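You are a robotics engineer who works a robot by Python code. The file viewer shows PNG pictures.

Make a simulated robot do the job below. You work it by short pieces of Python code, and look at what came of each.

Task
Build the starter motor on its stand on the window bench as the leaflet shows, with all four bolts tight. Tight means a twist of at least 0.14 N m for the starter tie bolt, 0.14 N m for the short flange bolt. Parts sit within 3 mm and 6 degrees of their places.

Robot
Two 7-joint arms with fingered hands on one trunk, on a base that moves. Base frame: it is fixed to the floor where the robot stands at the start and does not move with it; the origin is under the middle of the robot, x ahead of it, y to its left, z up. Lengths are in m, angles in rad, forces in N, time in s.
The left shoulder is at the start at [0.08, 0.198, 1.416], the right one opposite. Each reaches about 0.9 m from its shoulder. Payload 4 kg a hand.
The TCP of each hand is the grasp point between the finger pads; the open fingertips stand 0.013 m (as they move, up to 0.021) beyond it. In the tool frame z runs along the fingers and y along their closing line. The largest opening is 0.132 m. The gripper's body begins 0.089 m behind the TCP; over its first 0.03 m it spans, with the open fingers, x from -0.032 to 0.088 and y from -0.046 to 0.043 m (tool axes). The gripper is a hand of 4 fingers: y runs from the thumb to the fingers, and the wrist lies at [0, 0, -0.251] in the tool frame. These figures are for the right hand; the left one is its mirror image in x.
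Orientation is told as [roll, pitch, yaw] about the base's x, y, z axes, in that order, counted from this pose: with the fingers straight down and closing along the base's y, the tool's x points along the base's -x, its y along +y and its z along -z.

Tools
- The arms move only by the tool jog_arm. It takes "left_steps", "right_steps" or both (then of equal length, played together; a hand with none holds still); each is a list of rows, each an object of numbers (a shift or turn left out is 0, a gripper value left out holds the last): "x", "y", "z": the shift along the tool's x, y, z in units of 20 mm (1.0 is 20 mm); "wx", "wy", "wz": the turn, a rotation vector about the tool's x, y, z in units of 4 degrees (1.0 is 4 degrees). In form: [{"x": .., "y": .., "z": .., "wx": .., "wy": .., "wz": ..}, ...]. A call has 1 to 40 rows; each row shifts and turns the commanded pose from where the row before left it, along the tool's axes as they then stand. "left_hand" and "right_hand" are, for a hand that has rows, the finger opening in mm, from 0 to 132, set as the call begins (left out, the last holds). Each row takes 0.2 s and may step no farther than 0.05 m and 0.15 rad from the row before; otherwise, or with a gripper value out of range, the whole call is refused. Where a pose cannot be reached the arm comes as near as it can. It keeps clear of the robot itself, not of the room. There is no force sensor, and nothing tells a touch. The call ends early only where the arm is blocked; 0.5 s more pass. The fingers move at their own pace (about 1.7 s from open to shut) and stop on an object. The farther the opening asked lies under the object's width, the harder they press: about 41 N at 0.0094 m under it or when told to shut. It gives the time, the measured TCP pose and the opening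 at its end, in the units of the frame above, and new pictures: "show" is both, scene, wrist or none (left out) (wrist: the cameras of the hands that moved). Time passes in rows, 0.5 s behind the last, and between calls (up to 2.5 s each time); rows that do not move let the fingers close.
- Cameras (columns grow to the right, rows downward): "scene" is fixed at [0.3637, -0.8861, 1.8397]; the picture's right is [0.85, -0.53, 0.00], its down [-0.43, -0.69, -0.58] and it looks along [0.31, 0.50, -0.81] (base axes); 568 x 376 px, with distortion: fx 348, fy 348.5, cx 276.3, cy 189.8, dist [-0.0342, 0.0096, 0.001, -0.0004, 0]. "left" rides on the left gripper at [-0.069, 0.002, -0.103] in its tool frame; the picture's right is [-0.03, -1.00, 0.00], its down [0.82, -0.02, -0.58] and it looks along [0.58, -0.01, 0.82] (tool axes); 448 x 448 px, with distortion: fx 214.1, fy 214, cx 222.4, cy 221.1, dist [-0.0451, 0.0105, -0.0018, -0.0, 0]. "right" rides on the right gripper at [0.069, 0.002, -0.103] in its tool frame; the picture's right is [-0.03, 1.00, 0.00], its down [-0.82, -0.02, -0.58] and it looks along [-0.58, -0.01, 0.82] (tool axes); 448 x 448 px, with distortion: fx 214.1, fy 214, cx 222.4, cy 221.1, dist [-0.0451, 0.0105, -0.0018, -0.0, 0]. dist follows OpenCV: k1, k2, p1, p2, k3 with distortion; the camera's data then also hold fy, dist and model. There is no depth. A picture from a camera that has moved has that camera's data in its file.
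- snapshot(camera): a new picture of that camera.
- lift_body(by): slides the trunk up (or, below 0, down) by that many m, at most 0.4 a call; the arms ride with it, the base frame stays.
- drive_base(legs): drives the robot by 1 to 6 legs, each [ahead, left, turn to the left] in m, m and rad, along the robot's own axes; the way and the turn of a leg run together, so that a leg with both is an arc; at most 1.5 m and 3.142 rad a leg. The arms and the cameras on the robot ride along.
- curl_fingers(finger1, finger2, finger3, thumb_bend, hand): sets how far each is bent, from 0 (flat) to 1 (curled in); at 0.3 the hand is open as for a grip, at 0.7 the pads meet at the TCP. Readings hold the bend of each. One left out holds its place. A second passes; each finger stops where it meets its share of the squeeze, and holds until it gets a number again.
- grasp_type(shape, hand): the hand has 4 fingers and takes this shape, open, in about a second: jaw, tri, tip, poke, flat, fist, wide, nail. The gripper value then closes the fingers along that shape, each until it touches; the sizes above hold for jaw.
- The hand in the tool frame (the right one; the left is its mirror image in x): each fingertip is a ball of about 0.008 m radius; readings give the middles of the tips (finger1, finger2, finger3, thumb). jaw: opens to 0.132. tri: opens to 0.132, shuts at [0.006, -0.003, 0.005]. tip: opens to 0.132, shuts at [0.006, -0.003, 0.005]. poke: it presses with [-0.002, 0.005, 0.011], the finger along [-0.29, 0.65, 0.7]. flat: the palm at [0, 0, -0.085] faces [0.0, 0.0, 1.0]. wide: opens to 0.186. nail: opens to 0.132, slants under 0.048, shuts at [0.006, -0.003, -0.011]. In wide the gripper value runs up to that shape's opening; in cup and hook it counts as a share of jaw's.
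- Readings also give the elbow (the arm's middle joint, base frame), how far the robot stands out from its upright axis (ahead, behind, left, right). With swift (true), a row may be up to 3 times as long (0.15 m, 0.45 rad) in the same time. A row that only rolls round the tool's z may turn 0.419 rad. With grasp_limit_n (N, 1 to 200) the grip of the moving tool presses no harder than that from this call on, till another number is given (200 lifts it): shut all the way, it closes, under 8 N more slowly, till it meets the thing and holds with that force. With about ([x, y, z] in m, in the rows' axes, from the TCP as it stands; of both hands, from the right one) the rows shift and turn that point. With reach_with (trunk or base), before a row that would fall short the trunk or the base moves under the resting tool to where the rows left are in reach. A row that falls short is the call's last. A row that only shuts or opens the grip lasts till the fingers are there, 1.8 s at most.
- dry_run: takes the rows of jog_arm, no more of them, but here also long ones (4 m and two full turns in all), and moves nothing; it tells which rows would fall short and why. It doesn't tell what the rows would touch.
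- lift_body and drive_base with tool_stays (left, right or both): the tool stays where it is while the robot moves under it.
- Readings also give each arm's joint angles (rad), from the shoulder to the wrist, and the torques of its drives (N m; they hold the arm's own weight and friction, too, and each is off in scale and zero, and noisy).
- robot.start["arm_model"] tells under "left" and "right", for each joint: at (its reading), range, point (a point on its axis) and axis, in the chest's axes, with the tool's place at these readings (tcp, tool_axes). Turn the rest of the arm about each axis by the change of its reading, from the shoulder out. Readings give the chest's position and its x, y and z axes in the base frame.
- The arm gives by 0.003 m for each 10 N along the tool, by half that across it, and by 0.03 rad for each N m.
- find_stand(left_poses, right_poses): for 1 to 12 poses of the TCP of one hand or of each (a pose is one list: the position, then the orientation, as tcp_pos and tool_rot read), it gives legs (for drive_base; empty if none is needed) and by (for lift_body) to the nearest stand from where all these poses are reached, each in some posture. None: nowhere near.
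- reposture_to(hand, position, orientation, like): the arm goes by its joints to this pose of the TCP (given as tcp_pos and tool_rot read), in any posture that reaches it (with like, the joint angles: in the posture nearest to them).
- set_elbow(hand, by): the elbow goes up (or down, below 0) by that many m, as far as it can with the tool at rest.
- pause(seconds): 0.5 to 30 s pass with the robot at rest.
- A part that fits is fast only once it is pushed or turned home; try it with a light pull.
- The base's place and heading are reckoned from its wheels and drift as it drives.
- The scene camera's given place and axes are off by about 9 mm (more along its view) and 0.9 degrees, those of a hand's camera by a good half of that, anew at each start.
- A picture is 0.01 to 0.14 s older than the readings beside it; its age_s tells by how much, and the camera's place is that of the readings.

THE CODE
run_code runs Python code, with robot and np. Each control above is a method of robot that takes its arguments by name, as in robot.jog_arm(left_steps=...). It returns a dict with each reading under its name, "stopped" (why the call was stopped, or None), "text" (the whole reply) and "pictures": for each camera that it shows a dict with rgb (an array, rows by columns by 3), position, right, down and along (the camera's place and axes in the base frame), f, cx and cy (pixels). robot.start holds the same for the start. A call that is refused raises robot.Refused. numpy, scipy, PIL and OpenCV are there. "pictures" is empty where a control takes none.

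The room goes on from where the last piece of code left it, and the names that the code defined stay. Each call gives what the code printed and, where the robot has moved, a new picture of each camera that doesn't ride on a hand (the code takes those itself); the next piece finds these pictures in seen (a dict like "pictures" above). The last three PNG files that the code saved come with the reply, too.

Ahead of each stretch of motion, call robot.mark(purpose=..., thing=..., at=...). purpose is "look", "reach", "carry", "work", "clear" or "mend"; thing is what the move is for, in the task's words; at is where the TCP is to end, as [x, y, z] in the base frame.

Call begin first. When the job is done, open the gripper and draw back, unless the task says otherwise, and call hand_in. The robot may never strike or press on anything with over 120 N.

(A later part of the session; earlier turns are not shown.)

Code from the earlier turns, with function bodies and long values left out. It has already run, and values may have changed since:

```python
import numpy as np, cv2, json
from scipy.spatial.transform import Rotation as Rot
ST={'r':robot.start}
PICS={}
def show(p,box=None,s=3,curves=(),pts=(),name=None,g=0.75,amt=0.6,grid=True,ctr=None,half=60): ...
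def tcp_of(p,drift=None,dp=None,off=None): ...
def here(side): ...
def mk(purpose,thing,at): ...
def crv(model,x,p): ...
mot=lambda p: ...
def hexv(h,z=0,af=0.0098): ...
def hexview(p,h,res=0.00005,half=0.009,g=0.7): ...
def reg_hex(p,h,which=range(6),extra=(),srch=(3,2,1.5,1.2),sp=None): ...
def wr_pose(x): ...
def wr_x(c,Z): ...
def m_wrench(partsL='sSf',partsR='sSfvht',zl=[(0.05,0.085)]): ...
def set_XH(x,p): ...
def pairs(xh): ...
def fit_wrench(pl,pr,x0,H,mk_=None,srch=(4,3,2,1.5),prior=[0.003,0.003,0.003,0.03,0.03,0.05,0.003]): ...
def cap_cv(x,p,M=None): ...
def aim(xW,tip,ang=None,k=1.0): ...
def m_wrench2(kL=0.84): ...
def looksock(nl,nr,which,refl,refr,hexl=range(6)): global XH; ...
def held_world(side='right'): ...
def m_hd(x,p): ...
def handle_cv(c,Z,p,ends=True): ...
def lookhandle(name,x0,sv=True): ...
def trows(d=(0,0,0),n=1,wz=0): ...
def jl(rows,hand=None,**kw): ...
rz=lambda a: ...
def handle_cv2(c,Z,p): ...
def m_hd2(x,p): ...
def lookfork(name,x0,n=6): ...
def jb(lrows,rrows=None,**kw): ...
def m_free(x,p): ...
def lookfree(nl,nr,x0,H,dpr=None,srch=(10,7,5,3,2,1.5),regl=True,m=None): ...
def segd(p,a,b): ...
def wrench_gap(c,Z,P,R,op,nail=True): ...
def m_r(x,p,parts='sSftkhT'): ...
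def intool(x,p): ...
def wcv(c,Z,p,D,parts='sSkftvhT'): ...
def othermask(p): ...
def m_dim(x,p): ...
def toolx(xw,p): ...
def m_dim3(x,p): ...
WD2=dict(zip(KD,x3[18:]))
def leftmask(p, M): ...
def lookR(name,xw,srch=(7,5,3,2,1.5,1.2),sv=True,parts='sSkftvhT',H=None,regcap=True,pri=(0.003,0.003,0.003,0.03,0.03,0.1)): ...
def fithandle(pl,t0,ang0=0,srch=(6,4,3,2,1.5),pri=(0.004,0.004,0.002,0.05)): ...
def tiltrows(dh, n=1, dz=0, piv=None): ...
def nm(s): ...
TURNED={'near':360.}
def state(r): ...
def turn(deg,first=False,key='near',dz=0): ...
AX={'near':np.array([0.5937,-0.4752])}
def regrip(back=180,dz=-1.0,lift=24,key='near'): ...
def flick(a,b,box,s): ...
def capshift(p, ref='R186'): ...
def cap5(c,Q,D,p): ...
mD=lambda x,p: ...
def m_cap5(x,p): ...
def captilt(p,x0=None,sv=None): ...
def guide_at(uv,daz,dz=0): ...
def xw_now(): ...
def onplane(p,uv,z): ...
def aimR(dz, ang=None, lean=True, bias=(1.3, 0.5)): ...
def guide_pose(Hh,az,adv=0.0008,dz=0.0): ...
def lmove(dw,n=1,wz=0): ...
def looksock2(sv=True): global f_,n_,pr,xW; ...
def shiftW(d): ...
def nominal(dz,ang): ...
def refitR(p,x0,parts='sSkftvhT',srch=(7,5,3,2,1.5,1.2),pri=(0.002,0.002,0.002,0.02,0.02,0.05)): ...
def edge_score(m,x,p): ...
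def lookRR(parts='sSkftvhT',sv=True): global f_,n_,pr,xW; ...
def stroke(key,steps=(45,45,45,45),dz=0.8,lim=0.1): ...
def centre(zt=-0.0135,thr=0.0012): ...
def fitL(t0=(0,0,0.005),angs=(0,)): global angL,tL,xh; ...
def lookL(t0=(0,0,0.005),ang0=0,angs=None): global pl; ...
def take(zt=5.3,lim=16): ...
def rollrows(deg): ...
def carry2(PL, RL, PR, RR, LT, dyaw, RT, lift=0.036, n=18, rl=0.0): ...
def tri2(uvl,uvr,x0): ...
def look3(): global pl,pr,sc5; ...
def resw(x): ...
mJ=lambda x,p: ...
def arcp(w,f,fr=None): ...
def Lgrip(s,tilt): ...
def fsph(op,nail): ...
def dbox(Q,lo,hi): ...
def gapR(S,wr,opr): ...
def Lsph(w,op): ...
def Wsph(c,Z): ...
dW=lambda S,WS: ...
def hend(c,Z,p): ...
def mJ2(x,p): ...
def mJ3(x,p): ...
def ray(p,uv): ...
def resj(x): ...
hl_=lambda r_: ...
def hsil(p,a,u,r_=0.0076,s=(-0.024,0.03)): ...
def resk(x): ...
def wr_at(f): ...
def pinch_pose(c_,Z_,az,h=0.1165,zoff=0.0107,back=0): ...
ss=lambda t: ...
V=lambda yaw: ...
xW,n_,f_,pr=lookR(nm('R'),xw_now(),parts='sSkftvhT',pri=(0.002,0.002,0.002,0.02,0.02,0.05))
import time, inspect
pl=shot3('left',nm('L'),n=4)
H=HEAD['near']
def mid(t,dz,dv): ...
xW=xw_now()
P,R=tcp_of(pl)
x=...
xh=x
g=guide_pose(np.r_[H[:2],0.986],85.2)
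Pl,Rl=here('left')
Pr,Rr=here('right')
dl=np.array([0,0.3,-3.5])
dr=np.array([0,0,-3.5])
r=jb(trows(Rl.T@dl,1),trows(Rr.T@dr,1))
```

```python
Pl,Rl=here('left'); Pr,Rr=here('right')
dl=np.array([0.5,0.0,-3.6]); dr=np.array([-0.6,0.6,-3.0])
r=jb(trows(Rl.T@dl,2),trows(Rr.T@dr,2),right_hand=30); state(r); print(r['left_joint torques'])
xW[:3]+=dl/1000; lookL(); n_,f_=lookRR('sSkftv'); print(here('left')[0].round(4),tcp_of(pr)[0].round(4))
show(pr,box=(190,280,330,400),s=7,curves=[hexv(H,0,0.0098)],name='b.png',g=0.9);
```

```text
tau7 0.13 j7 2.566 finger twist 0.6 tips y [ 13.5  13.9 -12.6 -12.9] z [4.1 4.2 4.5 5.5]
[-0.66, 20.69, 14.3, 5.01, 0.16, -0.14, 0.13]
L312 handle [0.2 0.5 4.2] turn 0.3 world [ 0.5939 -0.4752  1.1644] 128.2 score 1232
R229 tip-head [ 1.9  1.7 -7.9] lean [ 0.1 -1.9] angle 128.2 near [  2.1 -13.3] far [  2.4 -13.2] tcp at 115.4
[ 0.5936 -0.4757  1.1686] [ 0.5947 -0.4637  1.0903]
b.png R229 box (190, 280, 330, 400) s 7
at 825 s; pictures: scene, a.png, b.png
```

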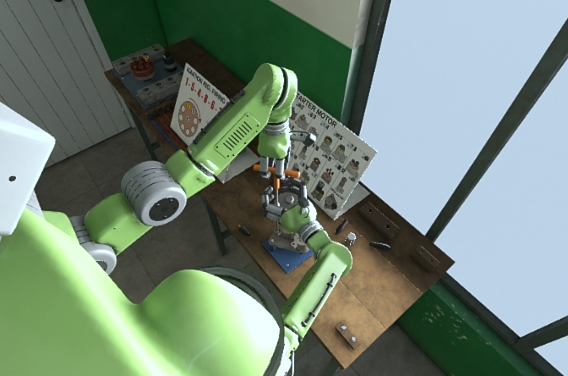

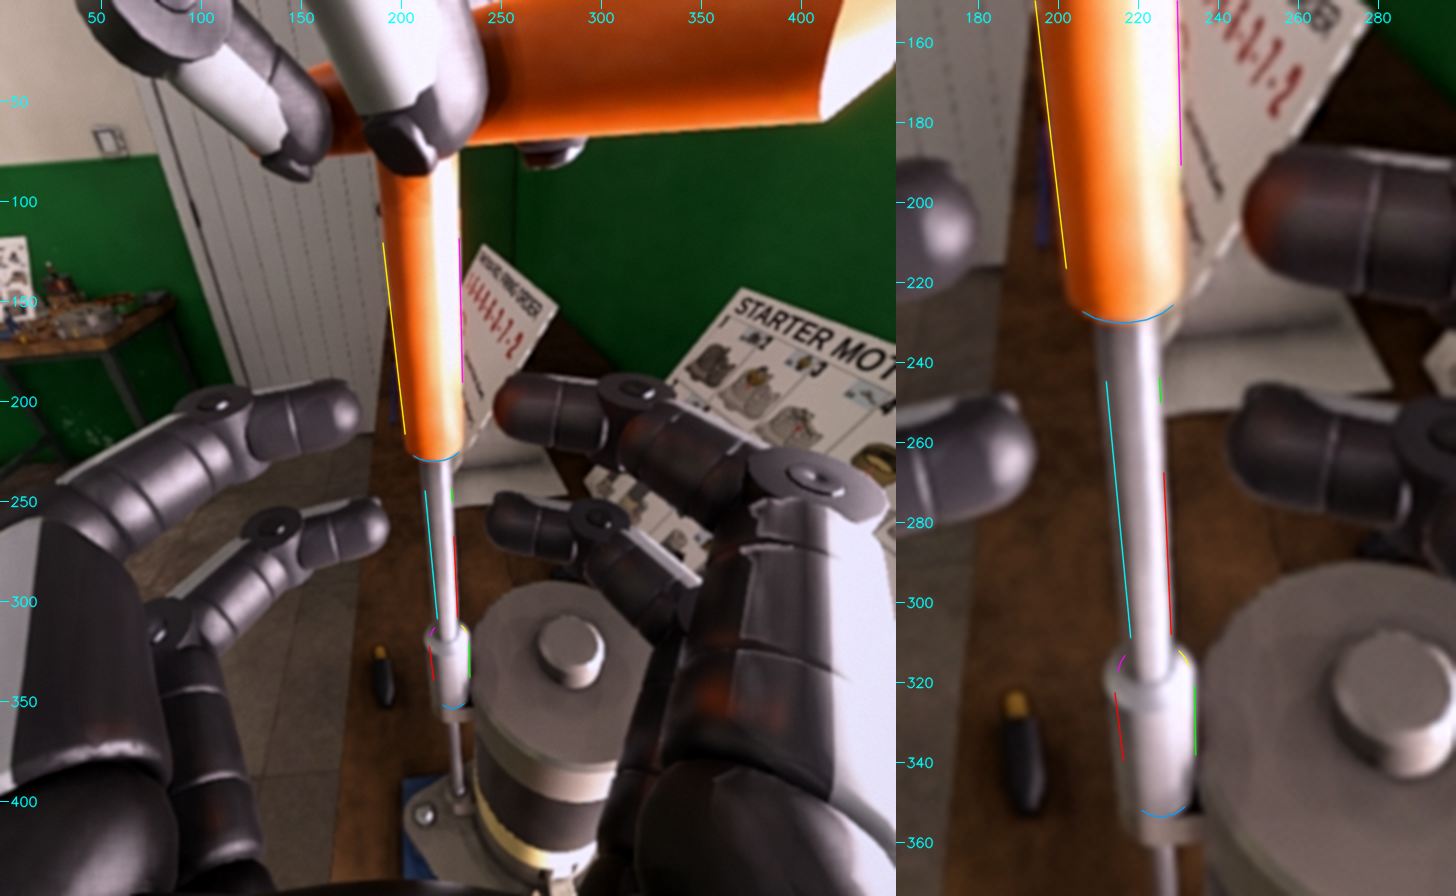

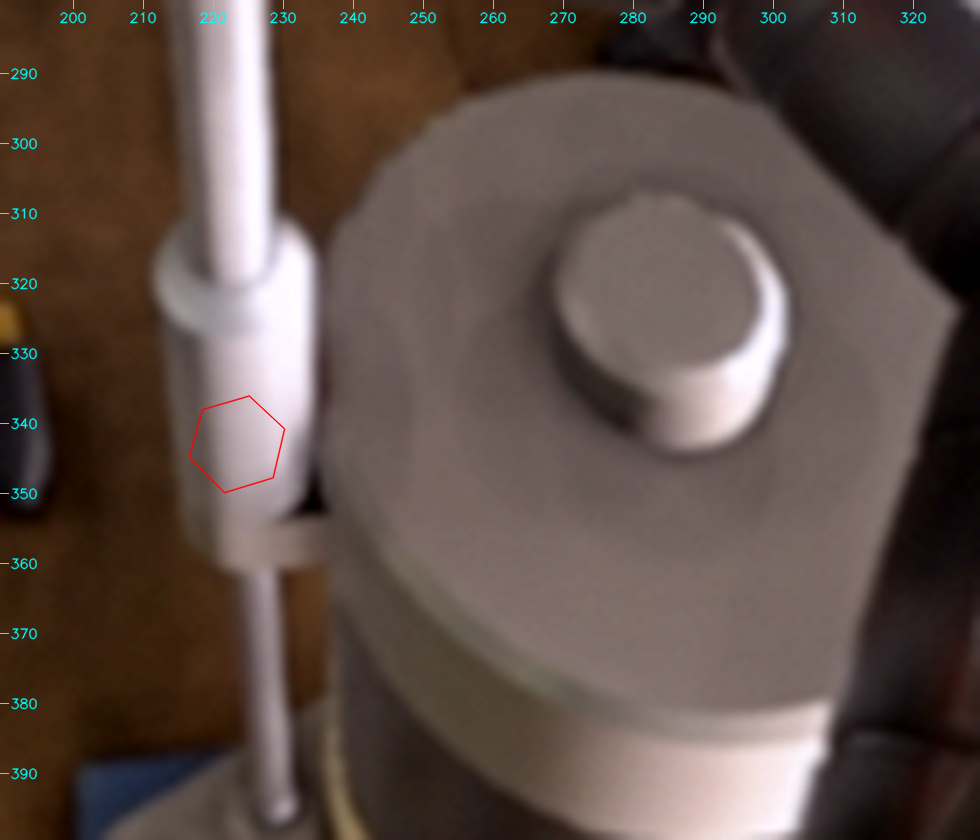

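```python
r=jb(rollrows(45),trows((0,1.4,0),1)); TURNED['near']+=45; tau,tw=state(r); lookL(ang0=tw); n_,f_=lookRR('sSkftv'); pref=pr
def bossshift(p,ref):
    a=ref['rgb'].astype(np.float32).mean(2); b=p['rgb'].astype(np.float32).mean(2); out=[]
    for (x0,y0,x1,y1) in ((260,300,304,350),(200,396,226,424)):
        m=cv2.matchTemplate(cv2.resize(b[y0-8:y1+8,x0-8:x1+8],None,fx=5,fy=5,interpolation=cv2.INTER_CUBIC),cv2.resize(a[y0:y1,x0:x1],None,fx=5,fy=5,interpolation=cv2.INTER_CUBIC),cv2.TM_CCOEFF_NORMED)
        j=np.unravel_index(m.argmax(),m.shape); out.append((np.array(j[::-1])-40)/5)
    return ((out[0]-out[1])*0.6).round(1)
print(bossshift(pr,PICS['R229']))
if tau>-0.02:
    tau,tw=turn(45); lookL(ang0=np.clip(tw,-25,25)); n_,f_=lookRR('sSkftv'); print(bossshift(pr,pref))
```

```text
tau7 -0.01 j7 1.962 finger twist -2.2 tips y [ 14.9  13.5 -13.4 -12. ] z [5.2 3.3 4.6 3.8]
L313 handle [0.2 0.4 4. ] turn -4.4 world [ 0.5936 -0.4765  1.1652] 87.9 score 1246
R230 tip-head [ 1.7  2.3 -8. ] lean [ 0. -2.] angle 87.9 near [  0.1 -12.9] far [  0.5 -12.7] tcp at 114.2
[-0.5 -0.2]
turned 1421.0    tau7 -0.07 j7 1.21 finger twist -4.1 tips y [ 15.3  12.5 -13.4 -11. ] z [4.3 4.  4.6 4.3]
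L314 handle [0.2 0.4 3.8] turn -5.3 world [ 0.5935 -0.4765  1.165 ] 44.1 score 1206
R231 tip-head [ 1.7  2.6 -8.5] lean [-0. -2.] angle 44.1 near [ -0.6 -13.3] far [ -0.3 -13.1] tcp at 115.1
[-0.2  0.2]
at 827 s; pictures: scene, a.png
```

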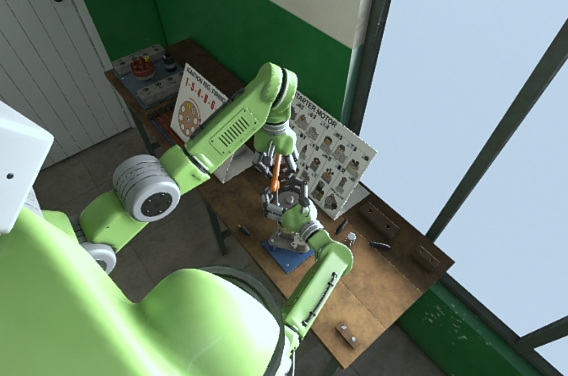

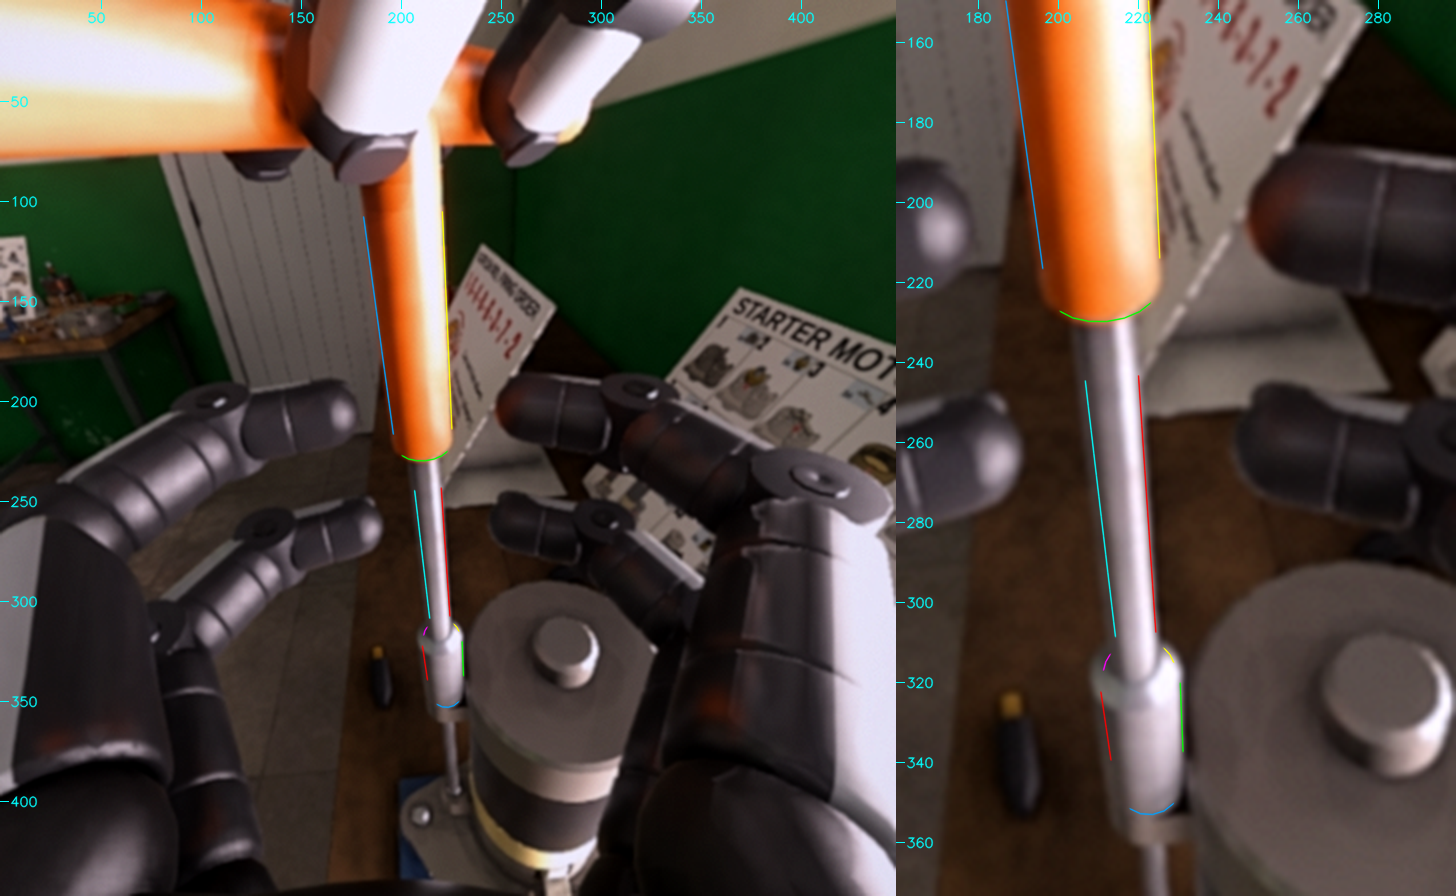

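```python
tau,tw=turn(40); lookL(ang0=np.clip(tw,-25,25)); n_,f_=lookRR('sSkftv'); print(bossshift(pr,pref)); show(pl,s=2,curves=crv(m_hd,xh,pl),name='b.png');
```

```text
turned 1461.0    tau7 -0.03 j7 0.51 finger twist -6.4 tips y [ 17.   13.1 -15.8 -11.6] z [4.8 3.8 5.2 3.9]
L315 handle [0.5 0.7 4.9] turn -8.8 world [ 0.5937 -0.4766  1.1648] 7.7 score 1168
R232 tip-head [ 1.3  2.  -7.9] lean [-0.4 -1.9] angle 7.7 near [ -1.  -12.3] far [ -0.4 -12.1] tcp at 114.5
[ 0.  -0.2]
b.png L315 box (0, 0, 448, 448) s 2
at 828 s; pictures: scene, a.png, b.png
```

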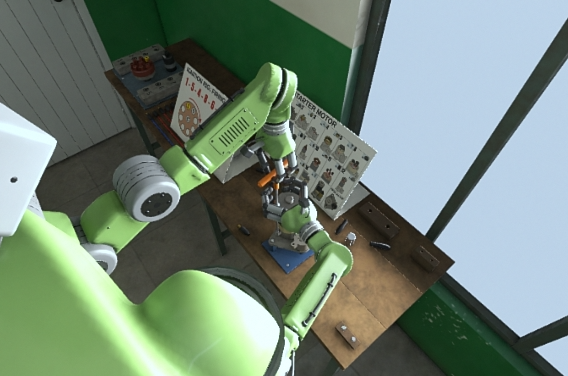

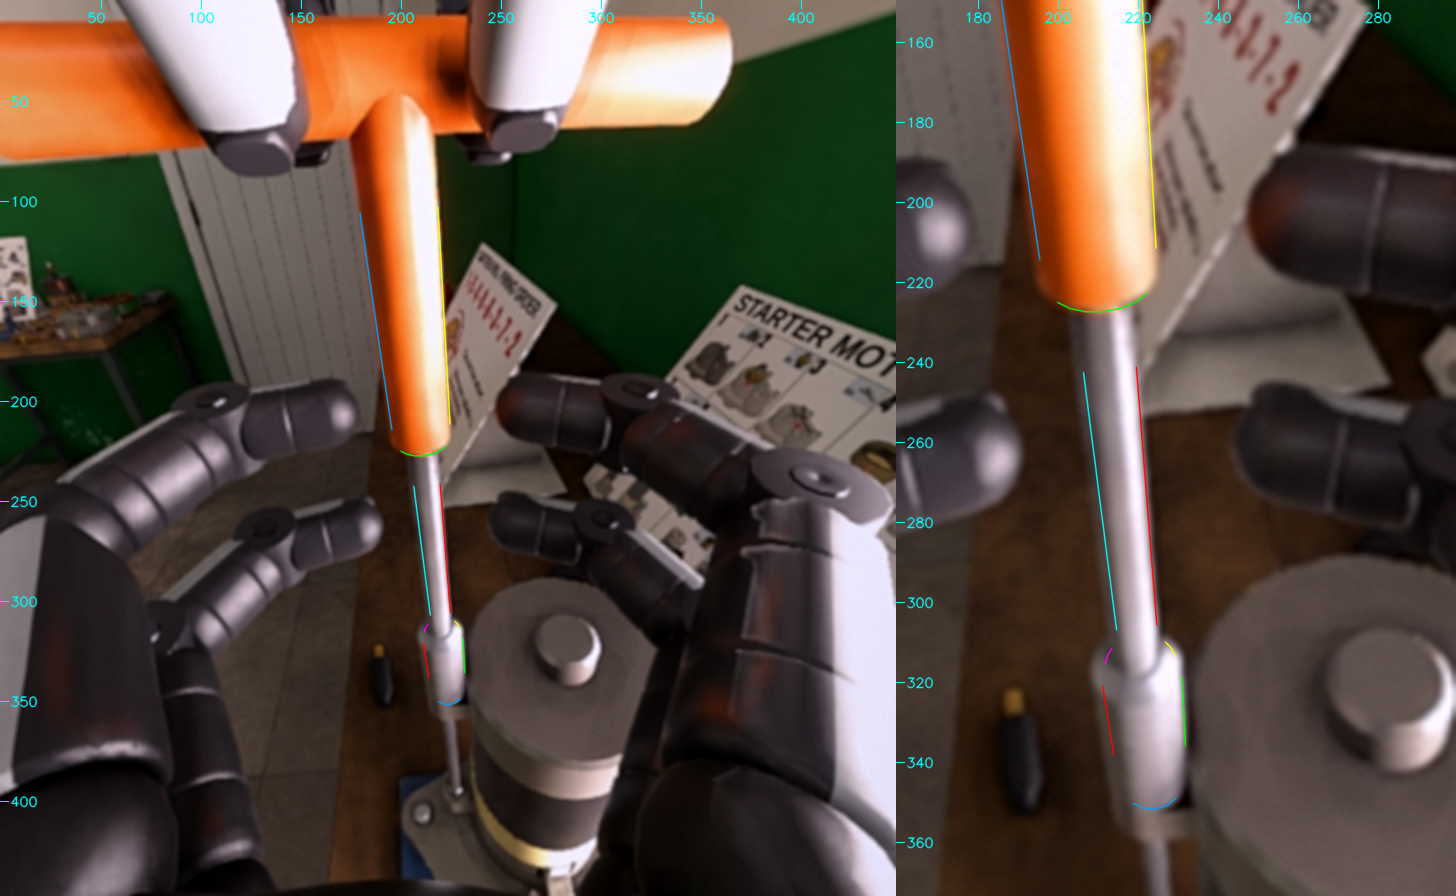

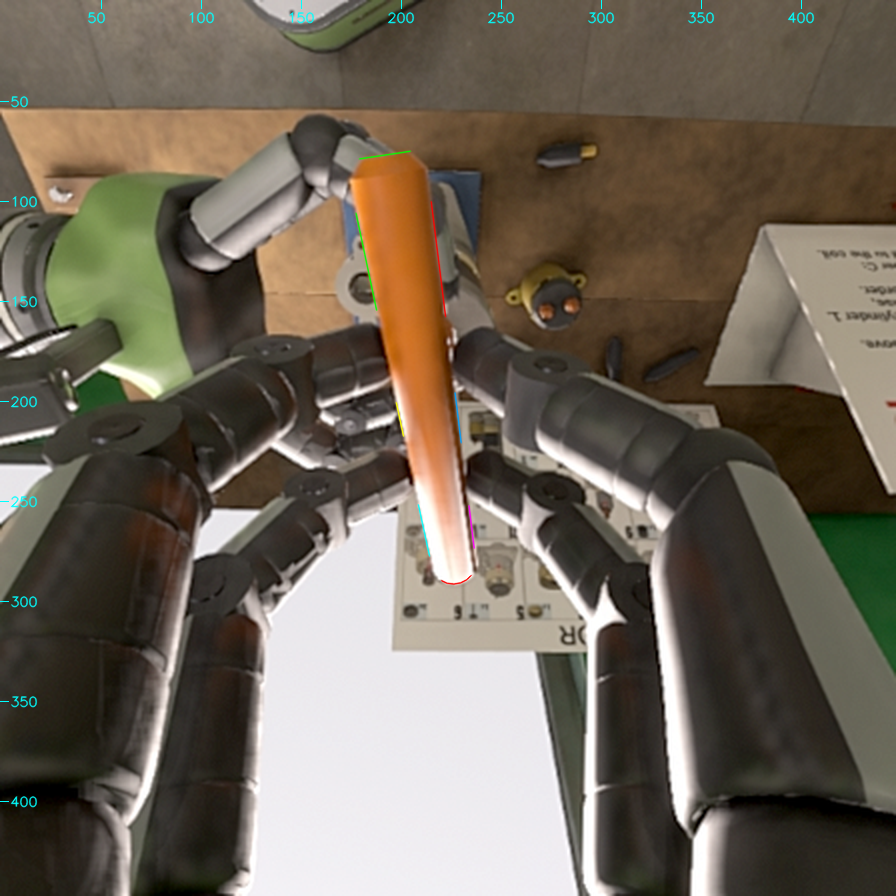

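```python
v=[robot.snapshot(camera='left') for _ in range(6)]
print([k for k in v[0] if k!='pictures'][:30]); print([x.get('left_joint torques',[0]*7)[6] for x in v])
```

```text
['stopped', 'text', 'taken']
[0, 0, 0, 0, 0, 0]
at 828 s; pictures: none, as the robot has not moved
```

```python
tau,tw=turn(20); lookL(ang0=np.clip(tw*1.4,-25,25)); n_,f_=lookRR('sSkftv'); print(bossshift(pr,pref)); show(pl,s=2,curves=crv(m_hd,xh,pl),name='b.png');
```

```text
turned 1481.0    tau7 -0.02 j7 0.176 finger twist -6.4 tips y [ 19.4  15.1 -18.6 -14.8] z [6.8 4.1 7.3 5.7]
L316 handle [ 3.6 -1.4  7.6] turn -13.4 world [ 0.5968 -0.4766  1.1624] -7.9 score 804
R233 tip-head [ 1.8  2.3 -8.3] lean [-0.3 -2. ] angle -7.9 near [ -0.9 -12.9] far [ -0.3 -12.7] tcp at 114.8
[0. 0.]
b.png L316 box (0, 0, 448, 448) s 2
at 828 s; pictures: scene, a.png, b.png
```

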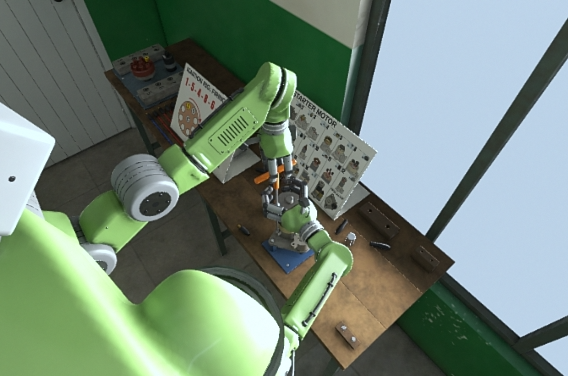

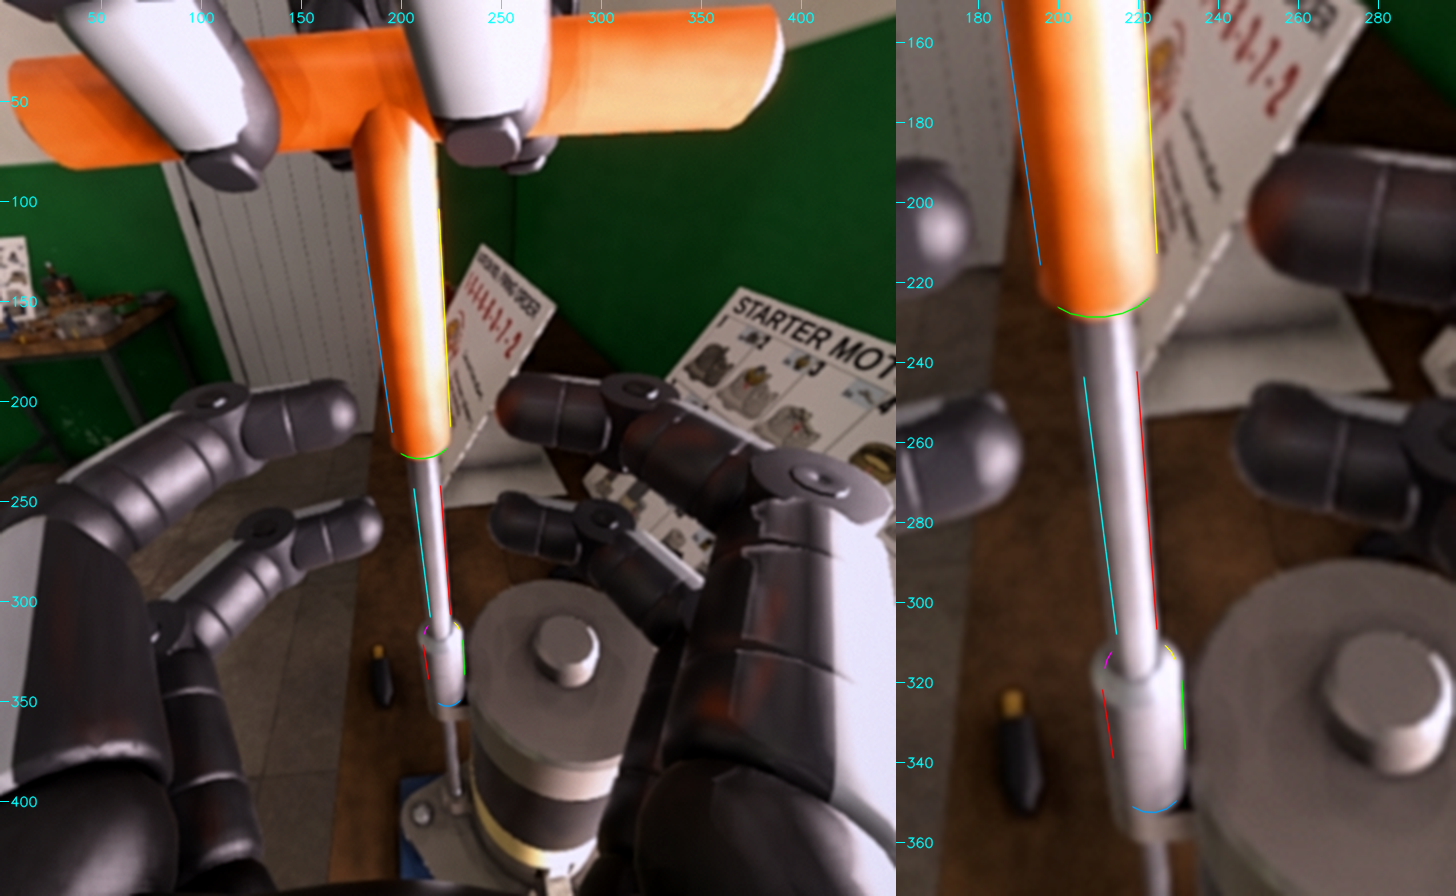

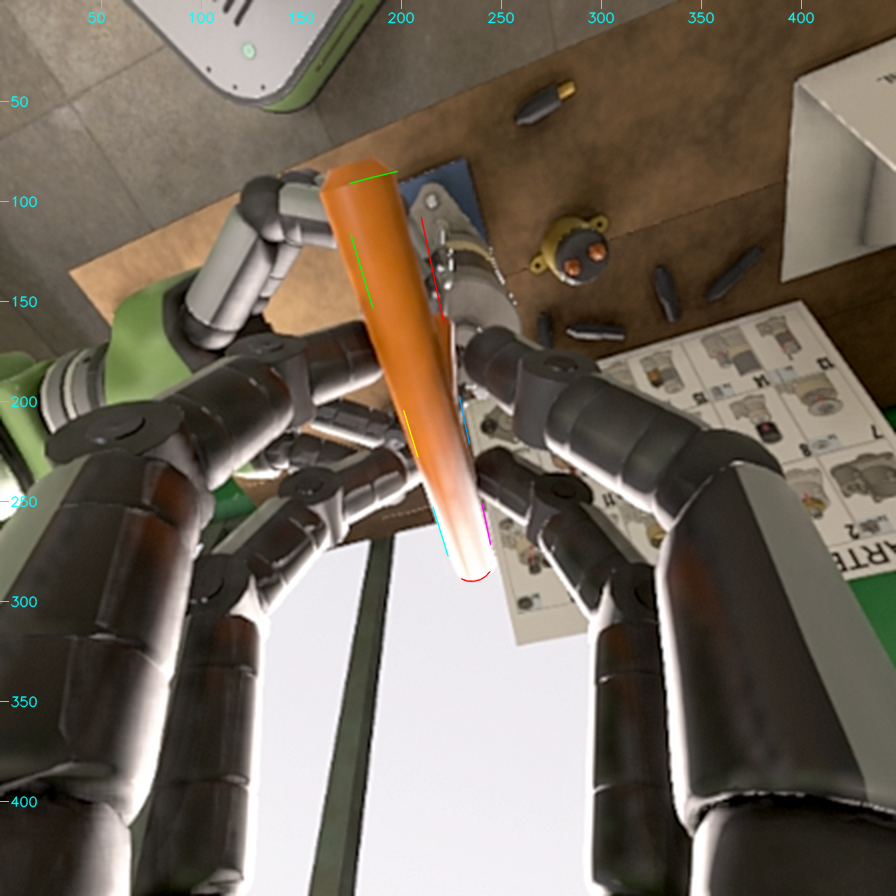

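```python
import linecache
ks=[k for k in linecache.cache if k.startswith('<')]
print(len(ks),ks[-3:])
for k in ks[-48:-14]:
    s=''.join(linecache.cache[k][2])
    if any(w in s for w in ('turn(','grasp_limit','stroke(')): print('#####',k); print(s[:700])
```

```text
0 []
at 828 s; pictures: none, as the robot has not moved
```

```python
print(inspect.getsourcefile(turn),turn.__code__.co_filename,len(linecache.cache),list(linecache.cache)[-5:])
print(ST['r']['left_grip_width'],ST['r']['left_bend'],ST['r']['left_fingertips'],ST['r']['left_joint torques'])
lookL(ang0=-17,angs=(-13,-17,-21),t0=(0,0,0.0045)); show(pl,s=2,curves=crv(m_hd,xh,pl),name='b.png');
```

```text
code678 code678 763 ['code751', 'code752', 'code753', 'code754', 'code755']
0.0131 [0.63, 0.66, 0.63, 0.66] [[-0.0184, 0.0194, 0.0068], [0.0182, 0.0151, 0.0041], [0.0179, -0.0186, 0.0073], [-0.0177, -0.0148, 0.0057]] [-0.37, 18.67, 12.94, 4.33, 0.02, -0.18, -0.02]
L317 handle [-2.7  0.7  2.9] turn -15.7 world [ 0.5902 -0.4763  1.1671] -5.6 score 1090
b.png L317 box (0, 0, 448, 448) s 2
at 828 s; pictures: b.png
```

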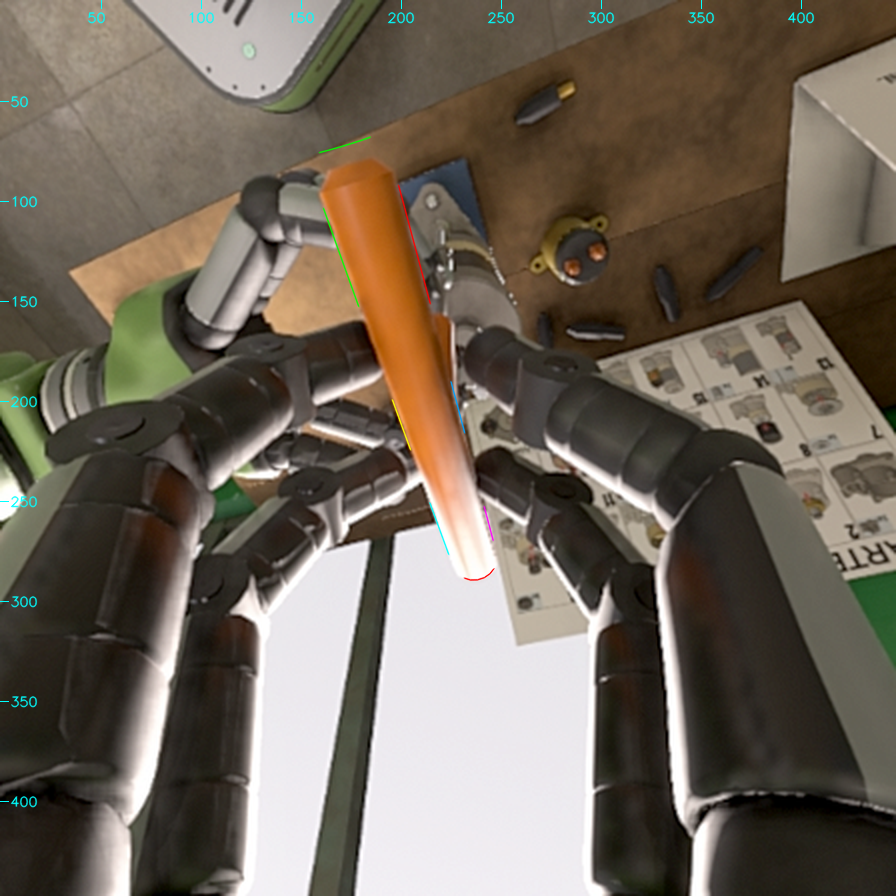

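```python
ks=[k for k in linecache.cache if k.startswith('code')]; ks.sort(key=lambda k:int(k[4:]))
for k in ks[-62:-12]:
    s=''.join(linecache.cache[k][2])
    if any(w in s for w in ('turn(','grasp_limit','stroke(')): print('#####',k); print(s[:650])
```

```text
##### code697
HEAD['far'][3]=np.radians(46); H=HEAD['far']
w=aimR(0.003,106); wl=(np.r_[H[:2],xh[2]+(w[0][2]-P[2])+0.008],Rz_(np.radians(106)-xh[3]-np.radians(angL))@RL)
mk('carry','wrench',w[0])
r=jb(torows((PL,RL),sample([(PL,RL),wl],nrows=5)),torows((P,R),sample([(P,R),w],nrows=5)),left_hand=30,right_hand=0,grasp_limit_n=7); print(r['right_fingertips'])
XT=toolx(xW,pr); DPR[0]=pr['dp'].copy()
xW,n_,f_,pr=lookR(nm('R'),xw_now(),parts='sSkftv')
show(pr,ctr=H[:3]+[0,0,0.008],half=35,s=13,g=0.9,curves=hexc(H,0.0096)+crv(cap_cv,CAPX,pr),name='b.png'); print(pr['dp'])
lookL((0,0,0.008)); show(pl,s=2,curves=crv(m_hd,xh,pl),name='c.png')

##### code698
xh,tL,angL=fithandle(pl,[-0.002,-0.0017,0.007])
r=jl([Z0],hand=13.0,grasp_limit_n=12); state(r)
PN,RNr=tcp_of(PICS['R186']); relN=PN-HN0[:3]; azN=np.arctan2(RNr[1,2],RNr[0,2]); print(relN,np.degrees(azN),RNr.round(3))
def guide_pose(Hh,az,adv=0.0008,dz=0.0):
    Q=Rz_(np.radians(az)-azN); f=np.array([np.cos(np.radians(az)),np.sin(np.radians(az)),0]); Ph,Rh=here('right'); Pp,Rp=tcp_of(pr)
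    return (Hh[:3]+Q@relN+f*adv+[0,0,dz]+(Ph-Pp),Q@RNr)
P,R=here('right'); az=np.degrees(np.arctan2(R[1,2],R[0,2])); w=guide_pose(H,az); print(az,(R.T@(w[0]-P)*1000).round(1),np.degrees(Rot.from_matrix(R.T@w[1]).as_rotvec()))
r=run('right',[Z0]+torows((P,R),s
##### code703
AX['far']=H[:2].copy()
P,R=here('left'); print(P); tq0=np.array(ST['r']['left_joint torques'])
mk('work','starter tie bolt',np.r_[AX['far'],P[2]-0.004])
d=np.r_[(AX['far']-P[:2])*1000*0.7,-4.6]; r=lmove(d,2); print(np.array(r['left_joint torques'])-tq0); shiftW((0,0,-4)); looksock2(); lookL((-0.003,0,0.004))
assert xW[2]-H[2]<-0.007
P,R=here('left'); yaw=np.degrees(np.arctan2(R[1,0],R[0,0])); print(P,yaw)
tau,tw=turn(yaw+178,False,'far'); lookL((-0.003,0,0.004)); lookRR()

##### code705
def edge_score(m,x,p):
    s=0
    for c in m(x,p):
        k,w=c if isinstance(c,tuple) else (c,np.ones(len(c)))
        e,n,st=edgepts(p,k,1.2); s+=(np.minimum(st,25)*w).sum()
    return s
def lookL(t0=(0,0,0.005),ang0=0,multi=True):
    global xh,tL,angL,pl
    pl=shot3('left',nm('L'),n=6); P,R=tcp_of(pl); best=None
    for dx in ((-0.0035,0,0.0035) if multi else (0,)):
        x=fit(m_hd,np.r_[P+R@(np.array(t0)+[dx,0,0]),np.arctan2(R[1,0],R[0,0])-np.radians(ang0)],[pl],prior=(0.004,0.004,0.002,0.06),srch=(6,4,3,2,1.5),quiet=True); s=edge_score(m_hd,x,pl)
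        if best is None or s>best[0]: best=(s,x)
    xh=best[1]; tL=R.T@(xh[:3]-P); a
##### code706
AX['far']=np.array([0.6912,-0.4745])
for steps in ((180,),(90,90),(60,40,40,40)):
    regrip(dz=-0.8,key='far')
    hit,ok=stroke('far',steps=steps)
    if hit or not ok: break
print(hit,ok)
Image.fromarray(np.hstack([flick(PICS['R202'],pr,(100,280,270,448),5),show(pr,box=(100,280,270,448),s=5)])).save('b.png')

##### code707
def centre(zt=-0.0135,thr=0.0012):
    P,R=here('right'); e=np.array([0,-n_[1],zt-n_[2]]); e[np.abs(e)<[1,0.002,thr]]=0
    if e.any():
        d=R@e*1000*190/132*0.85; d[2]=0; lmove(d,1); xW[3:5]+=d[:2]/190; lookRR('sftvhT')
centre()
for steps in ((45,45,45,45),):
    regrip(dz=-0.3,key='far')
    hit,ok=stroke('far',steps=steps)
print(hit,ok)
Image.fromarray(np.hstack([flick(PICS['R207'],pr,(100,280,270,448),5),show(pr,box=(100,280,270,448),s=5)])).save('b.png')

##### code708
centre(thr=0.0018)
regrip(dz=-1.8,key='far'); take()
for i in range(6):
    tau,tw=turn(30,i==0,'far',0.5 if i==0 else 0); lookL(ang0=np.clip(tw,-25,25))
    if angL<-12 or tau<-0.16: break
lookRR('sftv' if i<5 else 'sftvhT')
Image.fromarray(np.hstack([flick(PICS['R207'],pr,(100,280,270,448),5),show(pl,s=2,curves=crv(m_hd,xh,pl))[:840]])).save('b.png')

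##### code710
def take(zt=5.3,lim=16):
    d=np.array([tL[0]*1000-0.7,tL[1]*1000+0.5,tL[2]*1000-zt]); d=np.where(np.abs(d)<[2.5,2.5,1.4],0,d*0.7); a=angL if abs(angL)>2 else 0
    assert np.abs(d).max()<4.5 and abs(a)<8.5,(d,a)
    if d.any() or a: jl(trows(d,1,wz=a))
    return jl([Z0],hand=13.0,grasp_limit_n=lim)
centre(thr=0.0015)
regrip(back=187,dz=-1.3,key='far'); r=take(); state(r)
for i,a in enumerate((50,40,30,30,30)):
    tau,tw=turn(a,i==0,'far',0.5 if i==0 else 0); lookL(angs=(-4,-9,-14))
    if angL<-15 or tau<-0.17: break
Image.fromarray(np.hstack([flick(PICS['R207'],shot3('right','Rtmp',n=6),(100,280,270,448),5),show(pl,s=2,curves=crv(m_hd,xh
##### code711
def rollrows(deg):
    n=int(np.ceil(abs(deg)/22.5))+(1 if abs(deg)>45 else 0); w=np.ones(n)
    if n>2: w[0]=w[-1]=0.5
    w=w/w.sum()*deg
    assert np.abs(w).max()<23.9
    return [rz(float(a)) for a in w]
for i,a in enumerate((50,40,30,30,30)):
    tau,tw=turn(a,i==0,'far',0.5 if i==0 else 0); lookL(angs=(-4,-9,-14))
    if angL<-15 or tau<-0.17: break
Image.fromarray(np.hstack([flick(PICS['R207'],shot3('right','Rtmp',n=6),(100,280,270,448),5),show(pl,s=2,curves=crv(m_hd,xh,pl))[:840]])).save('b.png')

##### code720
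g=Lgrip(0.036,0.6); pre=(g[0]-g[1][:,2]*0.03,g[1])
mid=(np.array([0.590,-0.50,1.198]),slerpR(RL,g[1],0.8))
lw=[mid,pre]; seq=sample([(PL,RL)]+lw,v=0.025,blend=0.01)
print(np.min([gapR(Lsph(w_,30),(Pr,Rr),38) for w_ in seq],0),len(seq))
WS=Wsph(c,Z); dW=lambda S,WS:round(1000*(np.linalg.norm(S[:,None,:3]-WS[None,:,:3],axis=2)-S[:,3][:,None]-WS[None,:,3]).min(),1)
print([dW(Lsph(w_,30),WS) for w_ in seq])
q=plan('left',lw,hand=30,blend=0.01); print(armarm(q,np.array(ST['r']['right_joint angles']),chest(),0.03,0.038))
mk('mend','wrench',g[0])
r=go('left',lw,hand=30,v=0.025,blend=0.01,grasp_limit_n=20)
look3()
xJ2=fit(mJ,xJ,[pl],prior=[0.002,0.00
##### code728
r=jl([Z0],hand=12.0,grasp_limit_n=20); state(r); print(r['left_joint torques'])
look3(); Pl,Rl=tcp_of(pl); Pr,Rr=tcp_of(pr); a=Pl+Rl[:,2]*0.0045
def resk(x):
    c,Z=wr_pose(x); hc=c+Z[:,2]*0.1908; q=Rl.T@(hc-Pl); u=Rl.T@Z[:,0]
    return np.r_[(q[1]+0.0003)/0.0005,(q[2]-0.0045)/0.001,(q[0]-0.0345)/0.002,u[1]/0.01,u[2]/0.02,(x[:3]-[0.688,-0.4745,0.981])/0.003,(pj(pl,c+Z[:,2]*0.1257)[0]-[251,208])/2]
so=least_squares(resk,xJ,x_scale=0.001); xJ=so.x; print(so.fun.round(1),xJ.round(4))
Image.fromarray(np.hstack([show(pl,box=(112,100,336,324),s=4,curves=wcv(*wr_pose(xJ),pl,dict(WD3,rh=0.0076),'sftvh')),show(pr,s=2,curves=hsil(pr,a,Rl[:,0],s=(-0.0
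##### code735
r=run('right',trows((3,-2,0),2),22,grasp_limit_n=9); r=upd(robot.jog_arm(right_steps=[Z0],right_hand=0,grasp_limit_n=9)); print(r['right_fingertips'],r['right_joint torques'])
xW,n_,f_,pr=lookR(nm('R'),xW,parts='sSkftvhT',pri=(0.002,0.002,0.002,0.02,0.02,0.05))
at 828 s; pictures: none, as the robot has not moved
```

```python
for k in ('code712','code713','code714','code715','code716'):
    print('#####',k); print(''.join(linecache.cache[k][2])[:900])
for n in sorted([k for k in PICS if k[0]=='L' and k[1:].isdigit() and 268<=int(k[1:])<=297],key=lambda k:int(k[1:])):
    p=PICS[n]; print(n,p['t'],[k for k in p if k not in ('rgb','mask')][:0], np.round(np.array(p.get('tips',[[0,0,0]]))[:,1]*1000,1) if 'tips' in p else '')
print(PICS['L290'].keys())
```

```text
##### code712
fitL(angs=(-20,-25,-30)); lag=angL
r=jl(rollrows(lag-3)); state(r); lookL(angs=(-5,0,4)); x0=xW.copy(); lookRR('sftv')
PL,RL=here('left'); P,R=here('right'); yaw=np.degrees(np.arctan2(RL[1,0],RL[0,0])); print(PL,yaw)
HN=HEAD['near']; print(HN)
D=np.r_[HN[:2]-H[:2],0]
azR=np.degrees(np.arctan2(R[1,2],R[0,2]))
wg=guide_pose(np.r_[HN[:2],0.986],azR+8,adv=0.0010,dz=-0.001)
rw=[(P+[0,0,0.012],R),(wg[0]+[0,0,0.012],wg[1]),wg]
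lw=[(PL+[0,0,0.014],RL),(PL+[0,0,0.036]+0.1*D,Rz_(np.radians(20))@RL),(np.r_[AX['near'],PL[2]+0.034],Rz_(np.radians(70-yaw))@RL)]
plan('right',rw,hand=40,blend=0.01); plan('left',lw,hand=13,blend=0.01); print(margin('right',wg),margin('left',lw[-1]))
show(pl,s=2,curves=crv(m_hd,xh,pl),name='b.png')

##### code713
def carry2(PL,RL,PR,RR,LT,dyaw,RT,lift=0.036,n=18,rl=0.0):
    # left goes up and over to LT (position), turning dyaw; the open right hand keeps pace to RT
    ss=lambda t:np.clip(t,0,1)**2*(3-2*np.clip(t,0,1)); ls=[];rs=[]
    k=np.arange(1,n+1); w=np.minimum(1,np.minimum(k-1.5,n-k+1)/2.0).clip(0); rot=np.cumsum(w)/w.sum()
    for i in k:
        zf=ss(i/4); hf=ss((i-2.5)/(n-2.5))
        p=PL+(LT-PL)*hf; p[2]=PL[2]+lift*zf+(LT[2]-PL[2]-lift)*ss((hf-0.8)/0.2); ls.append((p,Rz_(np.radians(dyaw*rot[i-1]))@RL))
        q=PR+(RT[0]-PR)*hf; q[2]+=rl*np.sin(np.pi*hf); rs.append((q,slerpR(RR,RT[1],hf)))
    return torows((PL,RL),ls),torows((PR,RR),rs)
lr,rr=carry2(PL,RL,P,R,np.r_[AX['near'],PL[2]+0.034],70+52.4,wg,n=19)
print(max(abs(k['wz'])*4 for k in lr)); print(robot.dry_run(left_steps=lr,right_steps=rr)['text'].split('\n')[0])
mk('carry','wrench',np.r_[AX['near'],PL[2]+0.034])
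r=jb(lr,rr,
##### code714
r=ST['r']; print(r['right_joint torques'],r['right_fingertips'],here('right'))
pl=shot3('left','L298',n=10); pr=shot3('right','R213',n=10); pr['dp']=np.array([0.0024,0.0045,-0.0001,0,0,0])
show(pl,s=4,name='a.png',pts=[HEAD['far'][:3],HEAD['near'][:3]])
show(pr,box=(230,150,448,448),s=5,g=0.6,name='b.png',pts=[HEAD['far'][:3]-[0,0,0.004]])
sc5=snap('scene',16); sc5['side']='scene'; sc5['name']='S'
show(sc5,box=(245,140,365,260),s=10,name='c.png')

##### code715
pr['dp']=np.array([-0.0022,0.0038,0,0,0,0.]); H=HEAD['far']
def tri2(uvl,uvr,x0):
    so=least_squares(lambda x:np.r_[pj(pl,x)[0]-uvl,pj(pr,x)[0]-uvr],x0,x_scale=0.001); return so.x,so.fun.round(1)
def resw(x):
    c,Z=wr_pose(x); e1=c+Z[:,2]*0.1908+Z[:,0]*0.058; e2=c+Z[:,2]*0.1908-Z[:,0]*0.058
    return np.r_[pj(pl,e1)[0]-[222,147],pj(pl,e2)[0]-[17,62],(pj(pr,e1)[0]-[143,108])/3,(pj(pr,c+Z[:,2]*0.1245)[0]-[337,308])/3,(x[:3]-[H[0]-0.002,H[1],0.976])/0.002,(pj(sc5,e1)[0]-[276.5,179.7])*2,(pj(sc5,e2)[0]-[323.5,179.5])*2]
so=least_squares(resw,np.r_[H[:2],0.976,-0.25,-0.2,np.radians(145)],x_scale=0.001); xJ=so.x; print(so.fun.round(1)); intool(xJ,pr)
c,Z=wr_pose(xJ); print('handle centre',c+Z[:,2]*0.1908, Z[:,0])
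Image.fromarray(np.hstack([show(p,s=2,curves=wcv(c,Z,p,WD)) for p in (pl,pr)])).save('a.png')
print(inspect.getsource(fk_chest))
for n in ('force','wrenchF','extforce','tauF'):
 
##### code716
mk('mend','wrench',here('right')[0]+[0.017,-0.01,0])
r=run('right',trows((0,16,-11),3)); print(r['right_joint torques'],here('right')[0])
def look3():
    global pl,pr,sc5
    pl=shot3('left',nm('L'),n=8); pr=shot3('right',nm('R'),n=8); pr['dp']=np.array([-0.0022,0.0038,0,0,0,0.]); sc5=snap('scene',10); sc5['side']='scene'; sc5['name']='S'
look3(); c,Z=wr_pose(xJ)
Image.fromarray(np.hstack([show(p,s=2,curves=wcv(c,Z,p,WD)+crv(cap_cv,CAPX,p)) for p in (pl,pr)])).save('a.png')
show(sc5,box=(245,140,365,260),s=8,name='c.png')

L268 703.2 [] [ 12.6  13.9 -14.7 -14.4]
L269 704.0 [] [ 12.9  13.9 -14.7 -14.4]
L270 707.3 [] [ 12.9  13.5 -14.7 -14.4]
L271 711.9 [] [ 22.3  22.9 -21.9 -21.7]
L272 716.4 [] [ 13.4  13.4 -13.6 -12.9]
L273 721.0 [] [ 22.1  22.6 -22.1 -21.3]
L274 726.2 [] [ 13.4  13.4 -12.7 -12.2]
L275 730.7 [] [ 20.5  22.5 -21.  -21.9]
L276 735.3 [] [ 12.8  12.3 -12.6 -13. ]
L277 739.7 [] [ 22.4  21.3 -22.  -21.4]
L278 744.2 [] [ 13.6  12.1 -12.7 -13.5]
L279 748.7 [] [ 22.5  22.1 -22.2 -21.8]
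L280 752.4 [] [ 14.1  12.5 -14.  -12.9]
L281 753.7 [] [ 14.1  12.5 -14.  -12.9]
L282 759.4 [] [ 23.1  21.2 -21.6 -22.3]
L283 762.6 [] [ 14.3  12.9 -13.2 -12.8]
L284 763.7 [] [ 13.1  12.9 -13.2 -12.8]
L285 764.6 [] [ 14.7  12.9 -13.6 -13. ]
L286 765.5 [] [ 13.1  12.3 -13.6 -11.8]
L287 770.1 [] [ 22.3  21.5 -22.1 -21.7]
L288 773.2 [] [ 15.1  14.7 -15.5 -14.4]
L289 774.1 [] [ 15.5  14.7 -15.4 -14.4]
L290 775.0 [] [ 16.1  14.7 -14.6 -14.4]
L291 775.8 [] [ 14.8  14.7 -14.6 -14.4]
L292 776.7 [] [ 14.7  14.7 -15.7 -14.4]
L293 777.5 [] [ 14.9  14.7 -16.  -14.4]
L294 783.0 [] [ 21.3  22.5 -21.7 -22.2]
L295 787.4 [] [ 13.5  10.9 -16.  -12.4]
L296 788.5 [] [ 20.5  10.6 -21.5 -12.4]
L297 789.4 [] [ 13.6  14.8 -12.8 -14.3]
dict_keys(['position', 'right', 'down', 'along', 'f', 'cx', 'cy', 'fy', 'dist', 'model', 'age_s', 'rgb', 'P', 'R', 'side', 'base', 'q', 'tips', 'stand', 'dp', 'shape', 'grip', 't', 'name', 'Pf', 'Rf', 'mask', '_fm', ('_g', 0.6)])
at 828 s; pictures: none, as the robot has not moved
```

```python
print(np.round(np.array(PICS['L295']['tips'])*1000,1),np.round(np.array(PICS['L296']['tips'])*1000,1),PICS['L296']['grip'],PICS['L296']['q'])
mk('mend','wrench handle',here('left')[0])
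r=jl(rollrows(-14)); state(r); lookL(angs=(-5,0,3)); n_,f_=lookRR('sftvhT')
show(pl,s=2,curves=crv(m_hd,xh,pl),name='b.png');
```

```text
[[-17.9  13.5   5.3]
 [ 18.3  10.9   4.2]
 [ 18.5 -16.    5.7]
 [-18.9 -12.4   3.6]] [[-18.1  20.5   6.5]
 [ 18.2  10.6   3.8]
 [ 18.  -21.5   7.4]
 [-18.9 -12.4   3.6]] 0.0149 [-0.442  0.871  0.771  0.246  2.227  2.416 -0.731]
   tau7 -0.05 j7 0.377 finger twist 0.6 tips y [ 14.5  15.  -13.5 -13.8] z [4.8 5.6 4.6 5.9]
L318 handle [ 0.1 -0.2  4.1] turn -2.2 world [ 0.5936 -0.4758  1.165 ] -4.9 score 1195
R234 tip-head [ 1.2  1.  -8. ] lean [-0.1 -1.5] angle -5.0 near [ -1.  -13.1] far [ -0.5 -13.1] tcp at 114.4
b.png L318 box (0, 0, 448, 448) s 2
at 829 s; pictures: scene, a.png, b.png
```

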